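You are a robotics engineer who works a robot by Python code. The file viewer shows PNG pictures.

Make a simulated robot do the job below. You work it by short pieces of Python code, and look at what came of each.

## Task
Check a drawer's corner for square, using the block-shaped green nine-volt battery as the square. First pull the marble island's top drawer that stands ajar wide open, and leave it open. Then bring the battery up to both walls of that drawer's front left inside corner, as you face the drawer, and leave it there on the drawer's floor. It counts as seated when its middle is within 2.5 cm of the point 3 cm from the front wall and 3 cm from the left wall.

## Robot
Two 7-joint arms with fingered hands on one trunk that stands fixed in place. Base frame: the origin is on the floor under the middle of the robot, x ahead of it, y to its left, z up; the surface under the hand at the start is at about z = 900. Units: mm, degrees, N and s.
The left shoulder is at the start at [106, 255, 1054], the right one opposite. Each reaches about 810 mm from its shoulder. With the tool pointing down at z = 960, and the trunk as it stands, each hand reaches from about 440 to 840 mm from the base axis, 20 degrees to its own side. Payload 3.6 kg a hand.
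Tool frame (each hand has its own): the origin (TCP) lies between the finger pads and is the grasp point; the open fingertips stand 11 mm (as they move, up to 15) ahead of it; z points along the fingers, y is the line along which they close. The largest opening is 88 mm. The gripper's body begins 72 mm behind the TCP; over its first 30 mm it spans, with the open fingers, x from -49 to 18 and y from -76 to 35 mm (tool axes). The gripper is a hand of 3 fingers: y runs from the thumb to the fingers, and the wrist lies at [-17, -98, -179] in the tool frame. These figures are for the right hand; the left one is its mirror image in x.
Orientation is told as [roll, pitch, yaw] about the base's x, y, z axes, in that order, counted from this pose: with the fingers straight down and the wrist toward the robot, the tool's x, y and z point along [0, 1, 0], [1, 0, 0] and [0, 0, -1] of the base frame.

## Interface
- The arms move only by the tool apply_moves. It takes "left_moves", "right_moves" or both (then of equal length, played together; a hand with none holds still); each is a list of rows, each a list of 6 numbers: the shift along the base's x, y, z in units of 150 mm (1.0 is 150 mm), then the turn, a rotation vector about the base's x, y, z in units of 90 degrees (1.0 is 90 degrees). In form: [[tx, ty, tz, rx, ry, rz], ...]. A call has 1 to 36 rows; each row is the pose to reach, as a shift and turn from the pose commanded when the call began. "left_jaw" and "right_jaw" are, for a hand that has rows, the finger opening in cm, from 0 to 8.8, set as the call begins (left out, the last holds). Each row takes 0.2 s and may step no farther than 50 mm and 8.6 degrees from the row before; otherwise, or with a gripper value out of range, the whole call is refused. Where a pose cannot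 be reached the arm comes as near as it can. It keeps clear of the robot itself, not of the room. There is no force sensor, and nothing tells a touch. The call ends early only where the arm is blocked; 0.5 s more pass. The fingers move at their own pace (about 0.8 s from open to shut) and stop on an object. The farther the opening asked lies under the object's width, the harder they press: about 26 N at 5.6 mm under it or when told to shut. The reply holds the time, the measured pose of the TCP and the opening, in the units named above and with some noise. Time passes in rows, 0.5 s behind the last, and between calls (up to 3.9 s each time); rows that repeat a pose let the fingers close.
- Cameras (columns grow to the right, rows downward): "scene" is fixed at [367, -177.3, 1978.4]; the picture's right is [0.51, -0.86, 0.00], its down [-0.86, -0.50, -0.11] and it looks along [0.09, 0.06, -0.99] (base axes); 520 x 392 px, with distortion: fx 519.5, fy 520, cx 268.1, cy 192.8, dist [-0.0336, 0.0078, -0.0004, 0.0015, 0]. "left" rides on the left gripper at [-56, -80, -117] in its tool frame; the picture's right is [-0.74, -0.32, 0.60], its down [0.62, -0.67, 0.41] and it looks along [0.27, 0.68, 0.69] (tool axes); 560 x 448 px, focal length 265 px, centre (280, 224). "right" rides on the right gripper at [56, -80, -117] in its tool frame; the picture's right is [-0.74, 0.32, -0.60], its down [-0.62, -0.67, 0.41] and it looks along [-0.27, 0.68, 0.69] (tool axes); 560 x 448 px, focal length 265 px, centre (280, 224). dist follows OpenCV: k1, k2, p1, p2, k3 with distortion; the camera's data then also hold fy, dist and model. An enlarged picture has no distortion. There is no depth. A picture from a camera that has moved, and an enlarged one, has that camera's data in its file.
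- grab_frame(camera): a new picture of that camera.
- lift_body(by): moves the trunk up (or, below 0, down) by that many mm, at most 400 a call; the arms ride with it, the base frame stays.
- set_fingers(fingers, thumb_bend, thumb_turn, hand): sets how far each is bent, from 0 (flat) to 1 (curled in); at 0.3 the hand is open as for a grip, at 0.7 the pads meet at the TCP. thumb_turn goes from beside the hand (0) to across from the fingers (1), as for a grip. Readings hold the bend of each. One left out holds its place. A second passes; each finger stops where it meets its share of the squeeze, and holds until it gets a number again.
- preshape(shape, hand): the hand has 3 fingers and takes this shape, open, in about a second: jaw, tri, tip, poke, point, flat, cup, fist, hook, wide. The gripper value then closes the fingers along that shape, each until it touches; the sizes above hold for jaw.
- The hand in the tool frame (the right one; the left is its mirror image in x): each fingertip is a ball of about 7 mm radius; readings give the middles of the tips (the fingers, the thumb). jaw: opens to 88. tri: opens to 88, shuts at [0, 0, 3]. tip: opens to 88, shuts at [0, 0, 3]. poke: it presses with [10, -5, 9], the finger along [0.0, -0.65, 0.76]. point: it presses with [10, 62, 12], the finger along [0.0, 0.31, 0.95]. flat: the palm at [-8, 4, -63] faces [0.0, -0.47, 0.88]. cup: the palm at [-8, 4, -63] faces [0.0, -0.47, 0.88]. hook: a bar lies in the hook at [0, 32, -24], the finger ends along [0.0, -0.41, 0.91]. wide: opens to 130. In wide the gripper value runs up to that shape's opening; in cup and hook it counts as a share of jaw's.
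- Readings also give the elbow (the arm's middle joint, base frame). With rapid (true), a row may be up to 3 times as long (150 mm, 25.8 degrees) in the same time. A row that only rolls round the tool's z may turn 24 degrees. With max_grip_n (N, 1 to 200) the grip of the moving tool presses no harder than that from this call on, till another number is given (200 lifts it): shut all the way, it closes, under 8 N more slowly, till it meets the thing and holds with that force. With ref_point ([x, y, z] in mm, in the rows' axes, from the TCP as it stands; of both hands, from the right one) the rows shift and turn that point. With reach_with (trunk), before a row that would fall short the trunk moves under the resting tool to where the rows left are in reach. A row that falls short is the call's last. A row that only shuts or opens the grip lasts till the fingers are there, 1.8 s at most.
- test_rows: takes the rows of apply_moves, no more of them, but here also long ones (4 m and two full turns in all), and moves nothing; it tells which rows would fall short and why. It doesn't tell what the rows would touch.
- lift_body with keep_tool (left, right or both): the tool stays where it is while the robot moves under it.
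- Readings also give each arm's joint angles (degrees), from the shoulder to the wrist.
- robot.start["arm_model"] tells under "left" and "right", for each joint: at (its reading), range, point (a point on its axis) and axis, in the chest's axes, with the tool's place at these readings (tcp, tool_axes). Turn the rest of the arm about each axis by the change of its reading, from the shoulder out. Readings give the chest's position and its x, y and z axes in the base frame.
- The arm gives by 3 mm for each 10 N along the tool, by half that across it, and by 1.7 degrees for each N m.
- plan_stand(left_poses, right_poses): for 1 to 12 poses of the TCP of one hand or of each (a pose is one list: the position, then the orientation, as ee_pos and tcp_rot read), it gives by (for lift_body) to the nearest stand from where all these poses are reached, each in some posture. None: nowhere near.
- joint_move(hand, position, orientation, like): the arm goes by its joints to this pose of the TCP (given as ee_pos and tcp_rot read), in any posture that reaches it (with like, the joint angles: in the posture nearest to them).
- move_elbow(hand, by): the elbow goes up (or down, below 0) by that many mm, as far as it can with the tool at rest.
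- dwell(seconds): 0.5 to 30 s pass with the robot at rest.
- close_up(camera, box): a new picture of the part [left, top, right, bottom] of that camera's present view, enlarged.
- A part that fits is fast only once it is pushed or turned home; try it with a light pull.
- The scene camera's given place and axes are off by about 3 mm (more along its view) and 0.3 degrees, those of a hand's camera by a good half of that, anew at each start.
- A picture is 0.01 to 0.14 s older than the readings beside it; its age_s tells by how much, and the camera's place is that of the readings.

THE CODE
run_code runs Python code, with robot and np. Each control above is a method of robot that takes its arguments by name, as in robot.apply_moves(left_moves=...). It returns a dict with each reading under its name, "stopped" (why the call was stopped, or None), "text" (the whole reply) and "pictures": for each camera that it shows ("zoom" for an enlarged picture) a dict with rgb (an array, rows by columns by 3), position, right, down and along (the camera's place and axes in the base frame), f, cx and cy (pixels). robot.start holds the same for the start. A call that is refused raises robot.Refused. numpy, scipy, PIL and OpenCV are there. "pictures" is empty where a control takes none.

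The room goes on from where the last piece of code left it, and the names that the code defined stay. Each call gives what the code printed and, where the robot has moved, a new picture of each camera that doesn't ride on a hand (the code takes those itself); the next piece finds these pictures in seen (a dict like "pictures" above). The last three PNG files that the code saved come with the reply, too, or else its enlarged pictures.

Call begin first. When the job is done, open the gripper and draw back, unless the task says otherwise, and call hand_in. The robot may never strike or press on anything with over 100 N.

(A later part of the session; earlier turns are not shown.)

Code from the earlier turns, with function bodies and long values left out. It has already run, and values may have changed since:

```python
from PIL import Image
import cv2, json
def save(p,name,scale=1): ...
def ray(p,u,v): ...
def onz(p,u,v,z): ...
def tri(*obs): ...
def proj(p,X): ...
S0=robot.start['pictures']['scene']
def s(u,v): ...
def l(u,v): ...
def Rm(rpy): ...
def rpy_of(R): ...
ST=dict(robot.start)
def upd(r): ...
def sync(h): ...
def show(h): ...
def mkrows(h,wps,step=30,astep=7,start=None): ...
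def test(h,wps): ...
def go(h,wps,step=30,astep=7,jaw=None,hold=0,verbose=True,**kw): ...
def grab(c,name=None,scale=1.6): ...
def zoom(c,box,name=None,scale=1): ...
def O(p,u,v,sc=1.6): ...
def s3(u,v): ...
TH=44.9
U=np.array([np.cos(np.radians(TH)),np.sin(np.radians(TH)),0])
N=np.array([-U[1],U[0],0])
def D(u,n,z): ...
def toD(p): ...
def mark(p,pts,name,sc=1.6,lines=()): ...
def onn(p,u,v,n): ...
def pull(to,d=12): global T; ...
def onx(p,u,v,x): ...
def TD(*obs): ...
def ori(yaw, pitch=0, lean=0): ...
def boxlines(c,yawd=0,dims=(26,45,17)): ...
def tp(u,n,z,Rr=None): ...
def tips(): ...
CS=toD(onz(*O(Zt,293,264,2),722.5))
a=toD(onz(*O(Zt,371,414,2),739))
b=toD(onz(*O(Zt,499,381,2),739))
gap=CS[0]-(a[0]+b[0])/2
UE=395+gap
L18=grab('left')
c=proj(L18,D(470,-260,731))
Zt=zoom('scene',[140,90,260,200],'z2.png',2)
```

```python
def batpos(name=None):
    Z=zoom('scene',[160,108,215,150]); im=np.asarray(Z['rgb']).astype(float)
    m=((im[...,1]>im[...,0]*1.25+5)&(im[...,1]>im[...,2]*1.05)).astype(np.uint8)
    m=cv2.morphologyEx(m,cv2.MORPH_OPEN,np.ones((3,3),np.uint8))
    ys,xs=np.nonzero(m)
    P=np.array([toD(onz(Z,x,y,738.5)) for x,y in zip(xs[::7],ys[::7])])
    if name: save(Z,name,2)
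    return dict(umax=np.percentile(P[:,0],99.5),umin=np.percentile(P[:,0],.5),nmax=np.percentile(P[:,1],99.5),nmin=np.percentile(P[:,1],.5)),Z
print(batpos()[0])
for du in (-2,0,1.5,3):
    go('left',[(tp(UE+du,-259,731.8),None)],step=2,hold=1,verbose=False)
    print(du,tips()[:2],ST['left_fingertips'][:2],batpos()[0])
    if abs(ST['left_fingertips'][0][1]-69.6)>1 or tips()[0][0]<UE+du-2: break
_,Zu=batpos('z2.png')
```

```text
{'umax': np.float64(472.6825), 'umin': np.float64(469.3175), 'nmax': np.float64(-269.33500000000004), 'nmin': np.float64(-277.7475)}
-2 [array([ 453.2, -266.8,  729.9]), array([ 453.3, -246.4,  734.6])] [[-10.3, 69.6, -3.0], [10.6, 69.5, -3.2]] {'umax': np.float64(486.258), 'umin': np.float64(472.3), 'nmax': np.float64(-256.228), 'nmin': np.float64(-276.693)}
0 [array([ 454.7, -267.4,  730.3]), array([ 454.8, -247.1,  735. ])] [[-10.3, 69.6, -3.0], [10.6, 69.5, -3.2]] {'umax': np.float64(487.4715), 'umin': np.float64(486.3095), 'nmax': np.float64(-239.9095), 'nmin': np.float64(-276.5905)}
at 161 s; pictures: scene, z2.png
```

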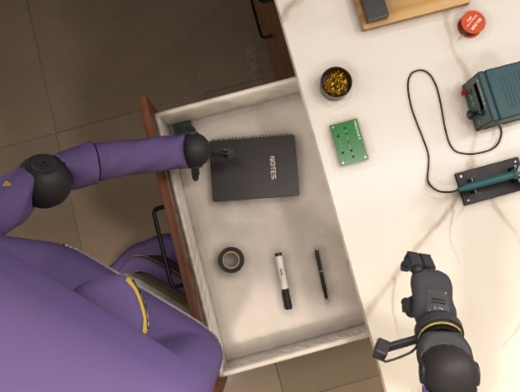

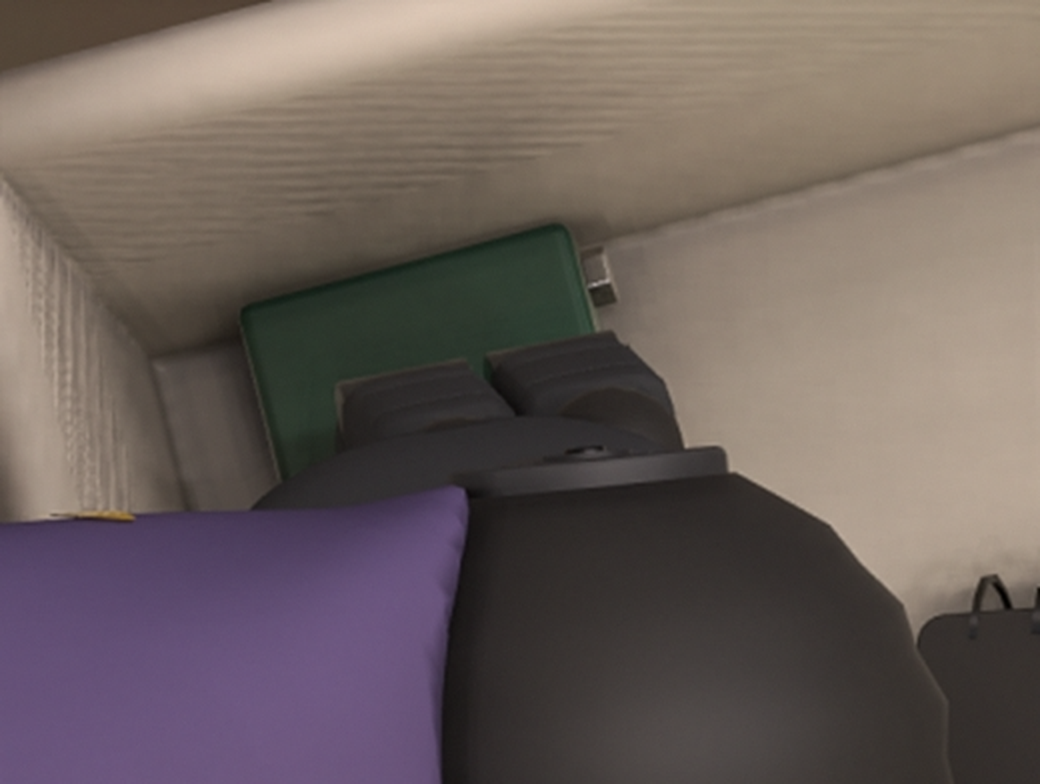

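```python
go('left',[(tp(UE+2,-259,731.8),None)],step=2,hold=1,verbose=False)
print(tips()[:2],ST['left_fingertips'][:2]); Zu2=batpos()[1]
print('corner',toD(onz(*O(Zu,153,356,2),722.5)),'bat',toD(onz(*O(Zu,238,308,2),738.5)),toD(onz(*O(Zu,565,221,2),738.5)),'term',toD(onz(*O(Zu,607,246,2),735)))
d=np.abs(Zu2['rgb'].astype(float)-Zu['rgb'].astype(float)).mean(2); 
go('left',[(tp(440,-261,733),None),(tp(435,-275,770),None)],step=6,hold=1); print(tips())
for pit,lean in [(17,0),(15,0),(19,0)]:
    R2=ori(TH,pit,lean)
    r=test('left',[(tp(460,-312,765,R2),R2),(tp(472,-312,732,R2),None),(tp(472,-283,732,R2),None)])
_,Zv=batpos('z2.png')
```

```text
[array([ 455.2, -268.8,  729.8]), array([ 455.4, -249.4,  733.9])] [[-10.6, 69.7, -3.1], [9.2, 69.8, -3.0]]
corner [ 488.1 -219.8  722.5] bat [ 487.1 -234.2  738.5] [ 487.7 -278.4  738.5] term [ 484.  -282.7  735. ]
left pos [459.2, 61.0, 793.6] rot [13.0, 20.5, 49.4] w 106.4 q [54.1, -0.9, -87.1, 47.4, 44.0, -82.0, 100.5] elb [281.2, 220.5, 1119.7] stopped None t 164.9
err [ 0.4 -1.7  1.9] chest [18.0, -2.3, 1311.9]
[array([ 433.4, -286.2,  769.4]), array([ 433.2, -266.6,  773.5]), array([ 320.3, -280.9,  811.9])]
every row is in reach
left fingertips at the last pose, as now bent (base frame): [[540.0, 125.0, 732.0], [526.0, 139.0, 732.0], [448.0, 54.0, 766.0]]
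every row is in reach
left fingertips at the last pose, as now bent (base frame): [[540.0, 125.0, 732.0], [526.0, 139.0, 732.0], [447.0, 53.0, 762.0]]
every row is in reach
left fingertips at the last pose, as now bent (base frame): [[540.0, 125.0, 732.0], [526.0, 139.0, 732.0], [449.0, 55.0, 770.0]]
at 165 s; pictures: scene, z2.png
```

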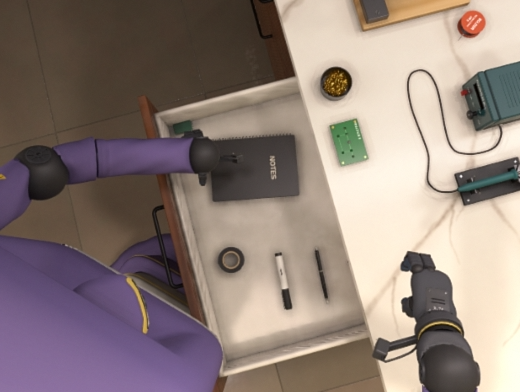

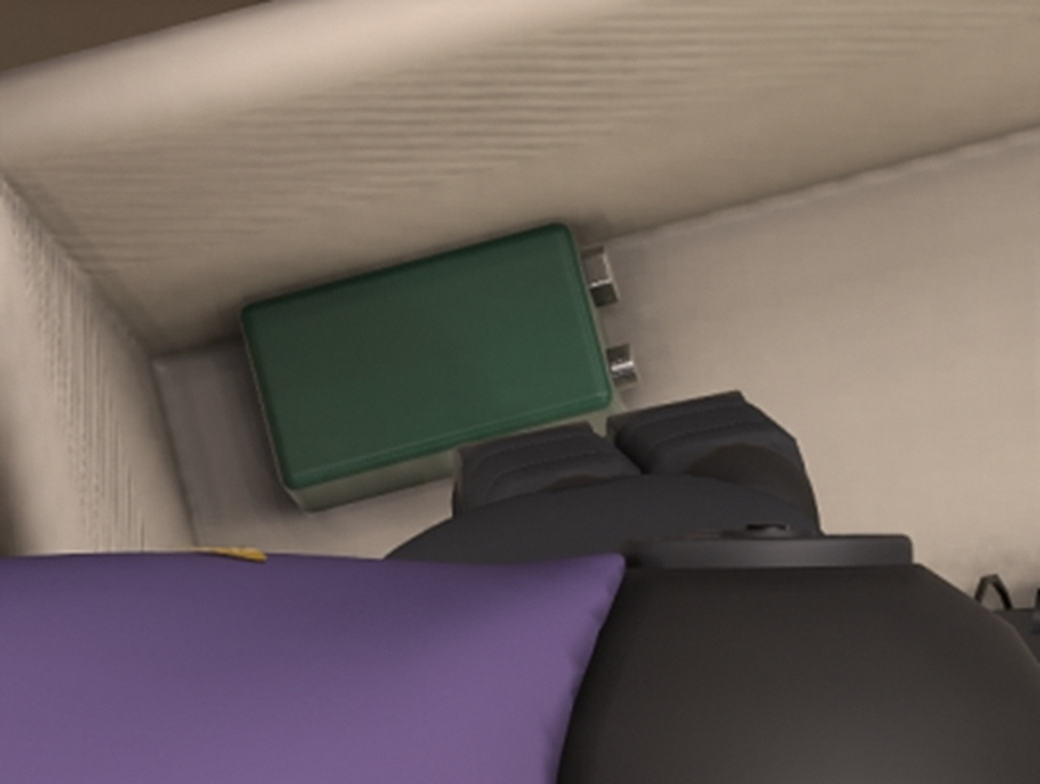

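```python
RL=ori(TH,15,0)
go('left',[(tp(455,-312,770),RL),(tp(472.5,-313,760),None),(tp(473.5,-313,731),None)],step=6,astep=3,hold=1); print(tips(),ST['left_fingertips'])
go('left',[(tp(473.5,-302,730.5),None),(tp(473.5,-294,730.5),None)],step=2,hold=1); print(tips(),ST['left_fingertips'])
L18=grab('left'); c=proj(L18,D(470,-260,731)); zoom('left',[c[0]-80,c[1]-64,c[0]+80,c[1]+64],'z1.png',1.6)
_,Zw=batpos('z2.png')
```

```text
Traceback (most recent call last):
  File "code54", line 3, in <module>
    go('left',[(tp(455,-312,770),RL),(tp(472.5,-313,760),None),(tp(473.5,-313,731),None)],step=6,astep=3,hold=1); print(tips(),ST['left_fingertips'])
                ~~^^^^^^^^^^^^^^
  File "code47", line 3, in tp
    def tp(u,n,z,Rr=None): return D(u,n,z)-(RL if Rr is None else Rr)@tipL
                                  ~^^^^^^^
  File "code11", line 4, in D
    def D(u,n,z): return u*U+n*N+z*Zv
                                 ~^~~
TypeError: unsupported operand type(s) for *: 'int' and 'dict'
at 165 s; pictures: none, as the robot has not moved
```

```python
Zv=np.array([0,0,1.]); print(U,N,Zv)
go('left',[(tp(455,-312,770),RL),(tp(472.5,-313,760),None),(tp(473.5,-313,731),None)],step=6,astep=3,hold=1); print(tips(),ST['left_fingertips'])
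go('left',[(tp(473.5,-302,730.5),None),(tp(473.5,-294,730.5),None)],step=2,hold=1); print(tips(),ST['left_fingertips'])
L18=grab('left'); c=proj(L18,D(470,-260,731)); zoom('left',[c[0]-80,c[1]-64,c[0]+80,c[1]+64],'z1.png',1.6)
_,Zw=batpos('z2.png')
```

```text
[0.70833984 0.70587157 0.        ] [-0.70587157  0.70833984  0.        ] [0. 0. 1.]
left pos [505.6, 65.9, 747.1] rot [0.0, 15.0, 44.5] w 106.4 q [51.1, -8.1, -89.1, 25.9, 37.4, -58.4, 100.1] elb [262.2, 185.7, 1115.5] stopped None t 169.2
err [-2.6  1.   0.9] chest [19.0, -2.2, 1314.0]
[array([ 471.7, -320.8,  731.4]), array([ 471.6, -300.8,  731.3]), array([ 355. , -306.1,  759.9])] [[-10.1, 68.9, -2.2], [9.9, 68.7, -2.0], [3.8, -51.3, 0.5]]
left pos [493.2, 77.1, 747.1] rot [0.0, 15.1, 44.5] w 106.5 q [50.4, -0.9, -89.9, 39.3, 35.1, -62.8, 105.2] elb [268.1, 219.8, 1106.3] stopped None t 172.5
err [-1.6 -1.2  1.4] chest [19.0, -2.3, 1314.0]
[array([ 470.8, -304.1,  731.3]), array([ 470.7, -284.1,  731.1]), array([ 354.1, -289.4,  760. ])] [[-10.1, 68.9, -2.2], [9.9, 68.7, -2.0], [3.8, -51.3, 0.5]]
at 173 s; pictures: scene, z1.png, z2.png
```

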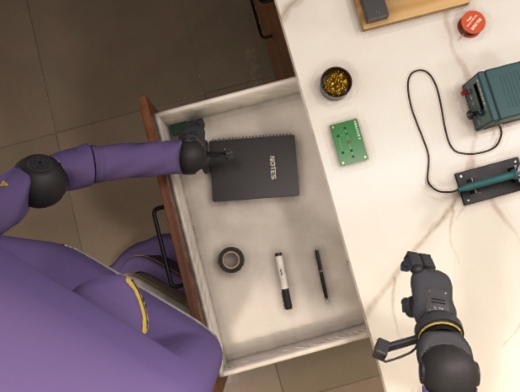

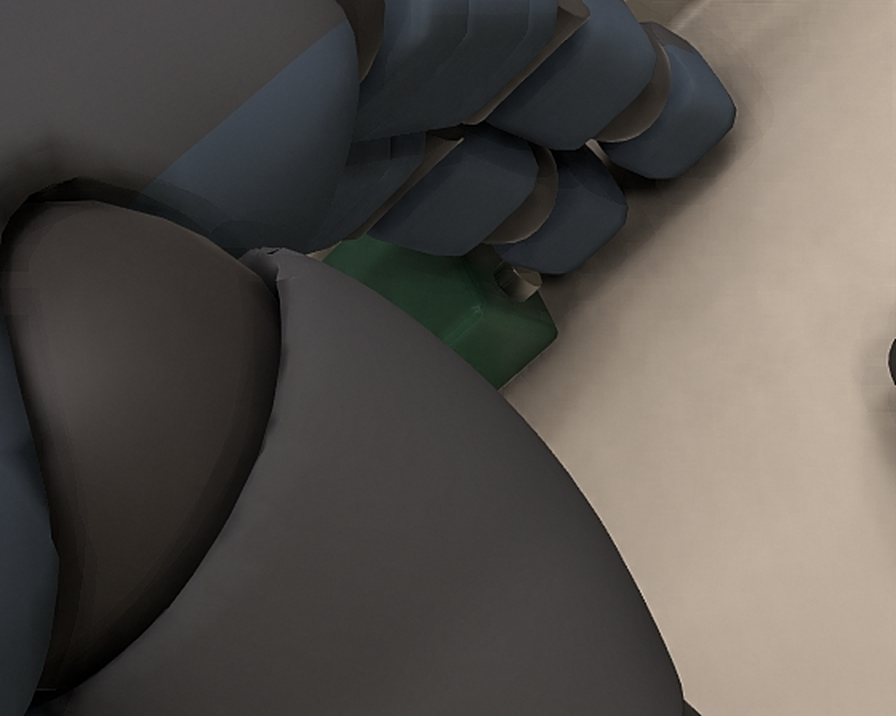

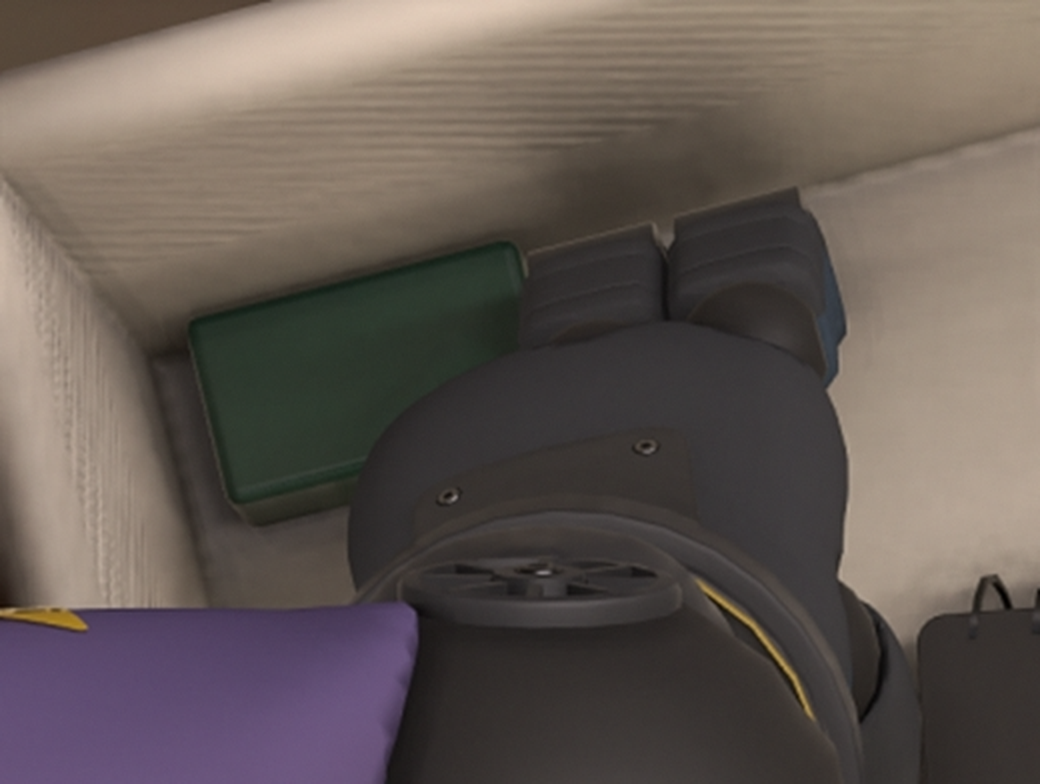

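```python
def frontedge(Z):
    im=np.asarray(Z['rgb']).astype(float)
    g=(im[...,1]-im[...,0])>5
    out=[]
    for row in (185,200,215):
        xs=np.nonzero(g[row,40:260])[0]
        out.append(toD(onz(Z,xs[0]+40,row,738.5))[1] if len(xs) else None)
    return out
print(frontedge(Zu),frontedge(Zw))
prev=np.mean(frontedge(Zw))
for n in (-290.5,-288,-286.5,-285,-283.5):
    go('left',[(tp(474,n,730.5),None)],step=2,hold=1,verbose=False)
    Zx=batpos()[1]; f=frontedge(Zx); print(n,tips()[:2],ST['left_fingertips'][:2],f)
    if np.mean(f)-prev<0.4: break
    prev=np.mean(f)
save(Zx,'z2.png',2)
```

```text
[np.float64(-234.6), np.float64(-234.7), np.float64(-234.8)] [np.float64(-227.5), np.float64(-227.3), np.float64(-227.4)]
-290.5 [array([ 473.9, -299.7,  730.4]), array([ 473.8, -279.7,  730.3])] [[-10.1, 68.9, -2.2], [9.9, 68.7, -2.0]] [np.float64(-225.7), np.float64(-225.8), np.float64(-225.6)]
-288 [array([ 471.9, -297.7,  731.2]), array([ 471.8, -277.7,  731.1])] [[-10.1, 68.9, -2.2], [9.9, 68.7, -2.0]] [np.float64(-223.4), np.float64(-223.5), np.float64(-223.4)]
-286.5 [array([ 472.9, -294.5,  731.6]), array([ 472.8, -274.5,  731.5])] [[-10.1, 68.9, -2.2], [9.9, 68.7, -2.0]] [np.float64(-220.9), np.float64(-221.0), np.float64(-221.1)]
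-285 [array([ 472. , -294. ,  731.8]), array([ 472. , -274. ,  731.6])] [[-10.1, 68.9, -2.2], [9.9, 68.7, -2.0]] [np.float64(-220.4), np.float64(-220.5), np.float64(-220.3)]
-283.5 [array([ 473. , -293.1,  732.3]), array([ 473.4, -273.3,  732.3])] [[-10.0, 69.1, -3.2], [9.8, 69.3, -3.3]] [np.float64(-219.9), np.float64(-220.0), np.float64(-220.1)]
at 176 s; pictures: scene, z2.png
```

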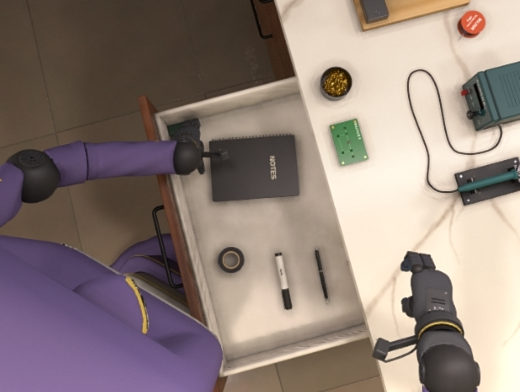

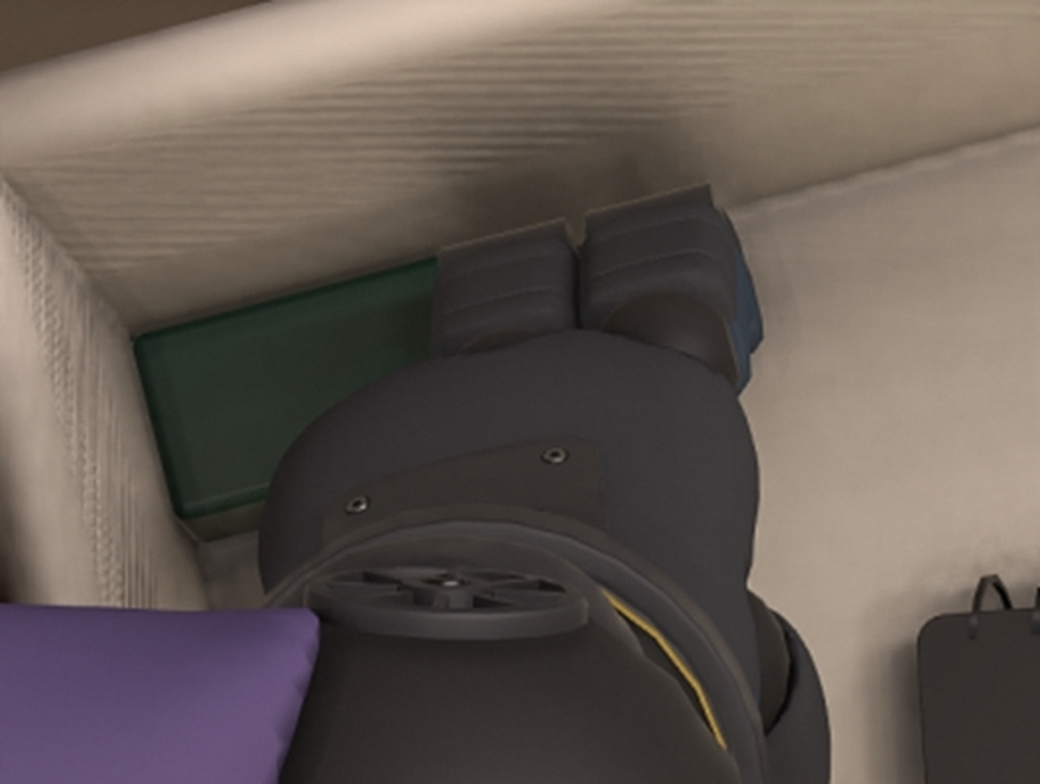

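```python
go('left',[(tp(473,-298,731.5),None),(tp(460,-305,750),None),(tp(430,-310,800),None)],step=5,hold=1); print(tips())
L19=grab('left'); c=proj(L19,D(474,-243,731)); print(c); ZL19=zoom('left',[max(0,c[0]-60),c[1]-48,c[0]+60,c[1]+48],'z1.png',1.6)
w=[(tp(400,-320,900),None),(D(360,-320,990),None),([420,200,1090],[0,0,0]),([420,330,1130],[0,0,-10])]
r=test('left',w)
if 'every row' in r['text']:
    go('left',w[:2],step=20,astep=5); go('left',w[2:],step=20,astep=5)
_,Zy=batpos('z2.png')
```

```text
left pos [474.1, 36.5, 816.6] rot [0.0, 14.9, 44.9] w 105.8 q [55.2, 3.6, -90.2, 61.9, 36.2, -79.4, 114.1] elb [286.4, 243.8, 1128.1] stopped None t 180.4
err [-1.2  0.2  1.4] chest [17.3, -1.7, 1312.0]
[array([ 428.8, -318.5,  800.2]), array([ 429. , -298.1,  801.3]), array([ 311.9, -305. ,  829.3])]
[230.0733288  227.63431405]
every row is in reach
left fingertips at the last pose, as now bent (base frame): [[485.0, 308.0, 1133.0], [488.0, 328.0, 1133.0], [369.0, 343.0, 1131.0]]
left pos [479.7, 27.3, 992.0] rot [0.1, 15.1, 44.8] w 105.8 q [68.6, 9.2, -81.2, 85.0, 46.6, -102.3, 115.7] elb [323.2, 279.0, 1192.8] stopped None t 183.6
err [-1.2 -0.1  2. ] chest [17.4, -1.6, 1312.3]
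left pos [419.8, 329.6, 1130.4] rot [0.2, 0.2, -9.8] w 105.8 q [81.4, 81.4, -77.9, 129.8, 65.0, -63.9, 43.7] elb [109.9, 558.9, 1303.0] stopped None t 188.4
err [-0.2 -0.4  0.4] chest [18.1, 0.1, 1308.8]
at 188 s; pictures: scene, z1.png, z2.png
```

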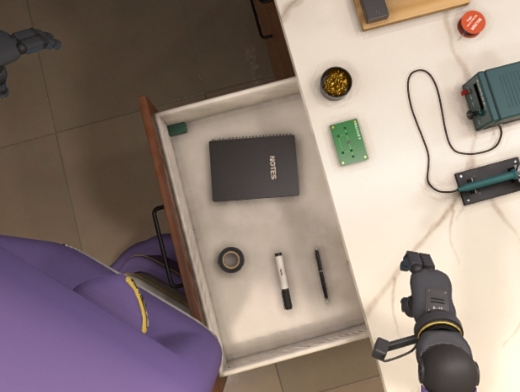

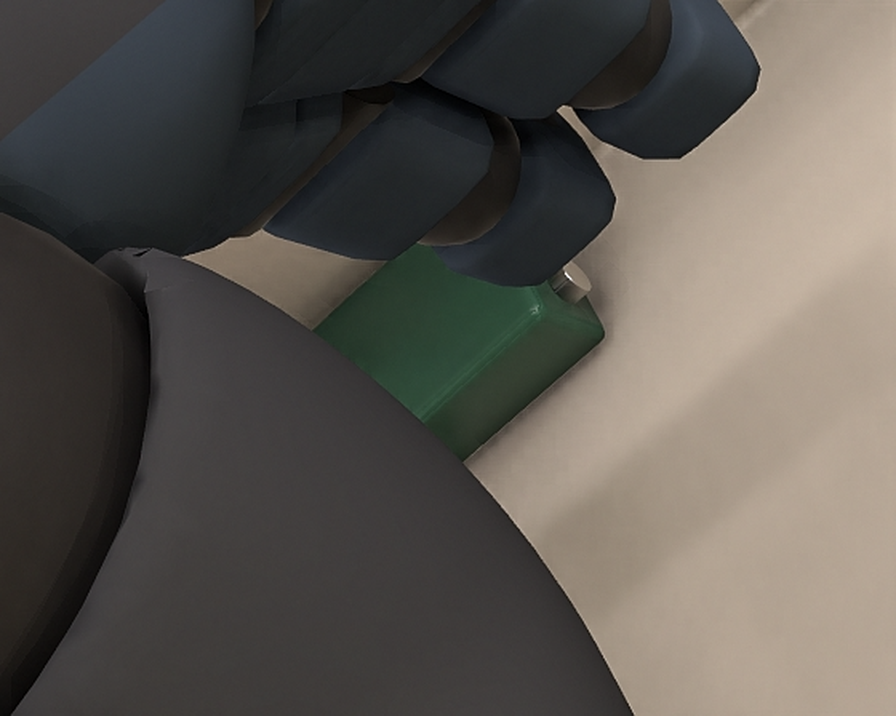

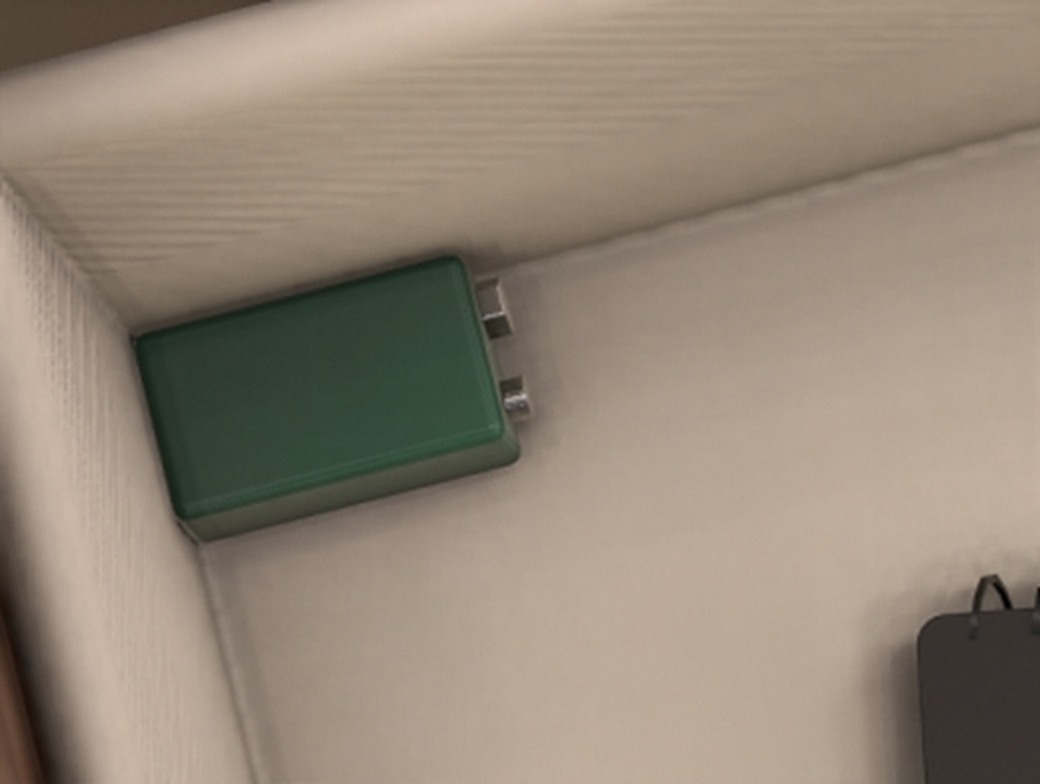

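```python
upd(robot.apply_moves(left_moves=[[0]*6]*4,right_moves=[[0]*6]*4,left_jaw=8.8,right_jaw=8.8))
upd(robot.dwell(seconds=5)); show('left'); show('right')
cs=np.array([toD(onz(*O(Zy,*q,2),738.5)) for q in [(133,337),(461,252),(506,436),(178,523)]]); print(cs)
m=cs.mean(0); dl=488.1-m[0]; df=-219.8-m[1]
print('from left',dl,'from front',df,'off target',np.hypot(dl-30,df-30))
Zfin=batpos()[1]; print('still there',frontedge(Zy),frontedge(Zfin))
Sf=grab('scene')
print('front outer top',toD(onz(Sf,140.5,97.5,868)))
Image.fromarray(np.hstack([S0['rgb'],Sf['rgb']]).astype(np.uint8)).resize((1560,588),Image.LANCZOS).save('cmp.png')
```

```text
left pos [419.6, 329.5, 1130.3] rot [0.2, 0.2, -9.8] w 81.8 q [81.4, 81.3, -77.9, 129.8, 65.0, -63.9, 43.7] elb [109.9, 558.9, 1303.0] stopped None t 199.3
right pos [430.3, -405.6, 1118.5] rot [0.1, 0.1, 20.1] w 88.2 q [59.6, 87.6, -58.4, 116.4, 82.3, -53.2, 10.2] elb [77.1, -565.1, 1301.7] stopped None t 199.3
[[ 486.8 -219.9  738.5]
 [ 487.1 -264.2  738.5]
 [ 461.7 -264.2  738.5]
 [ 461.1 -220.   738.5]]
from left 13.924999999999955 from front 22.274999999999977 off target 17.83483249150386
still there [np.float64(-220.1), np.float64(-220.0), np.float64(-220.1)] [np.float64(-220.1), np.float64(-220.0), np.float64(-220.1)]
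front outer top [ 527.1 -195.5  868. ]
at 200 s; pictures: scene, cmp.png
```

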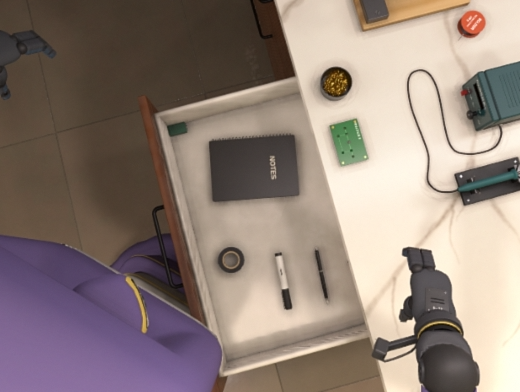

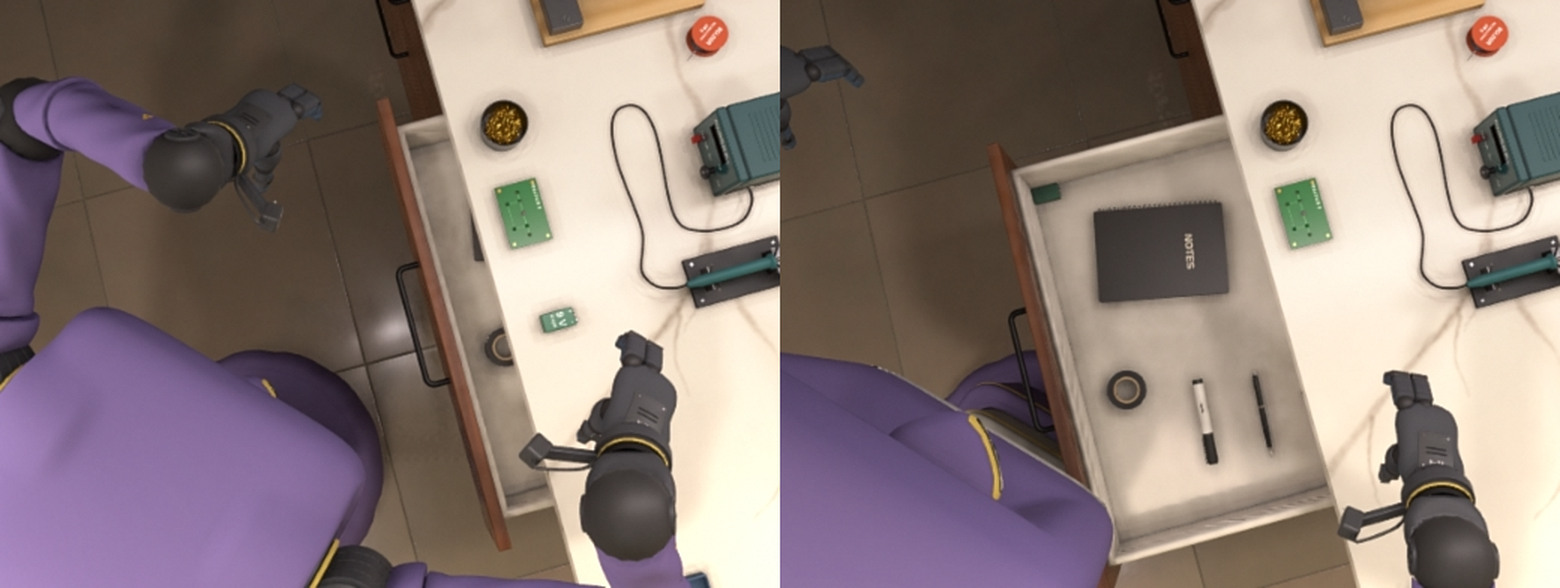

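Request:
hand_in()

```text
Handed in.
```

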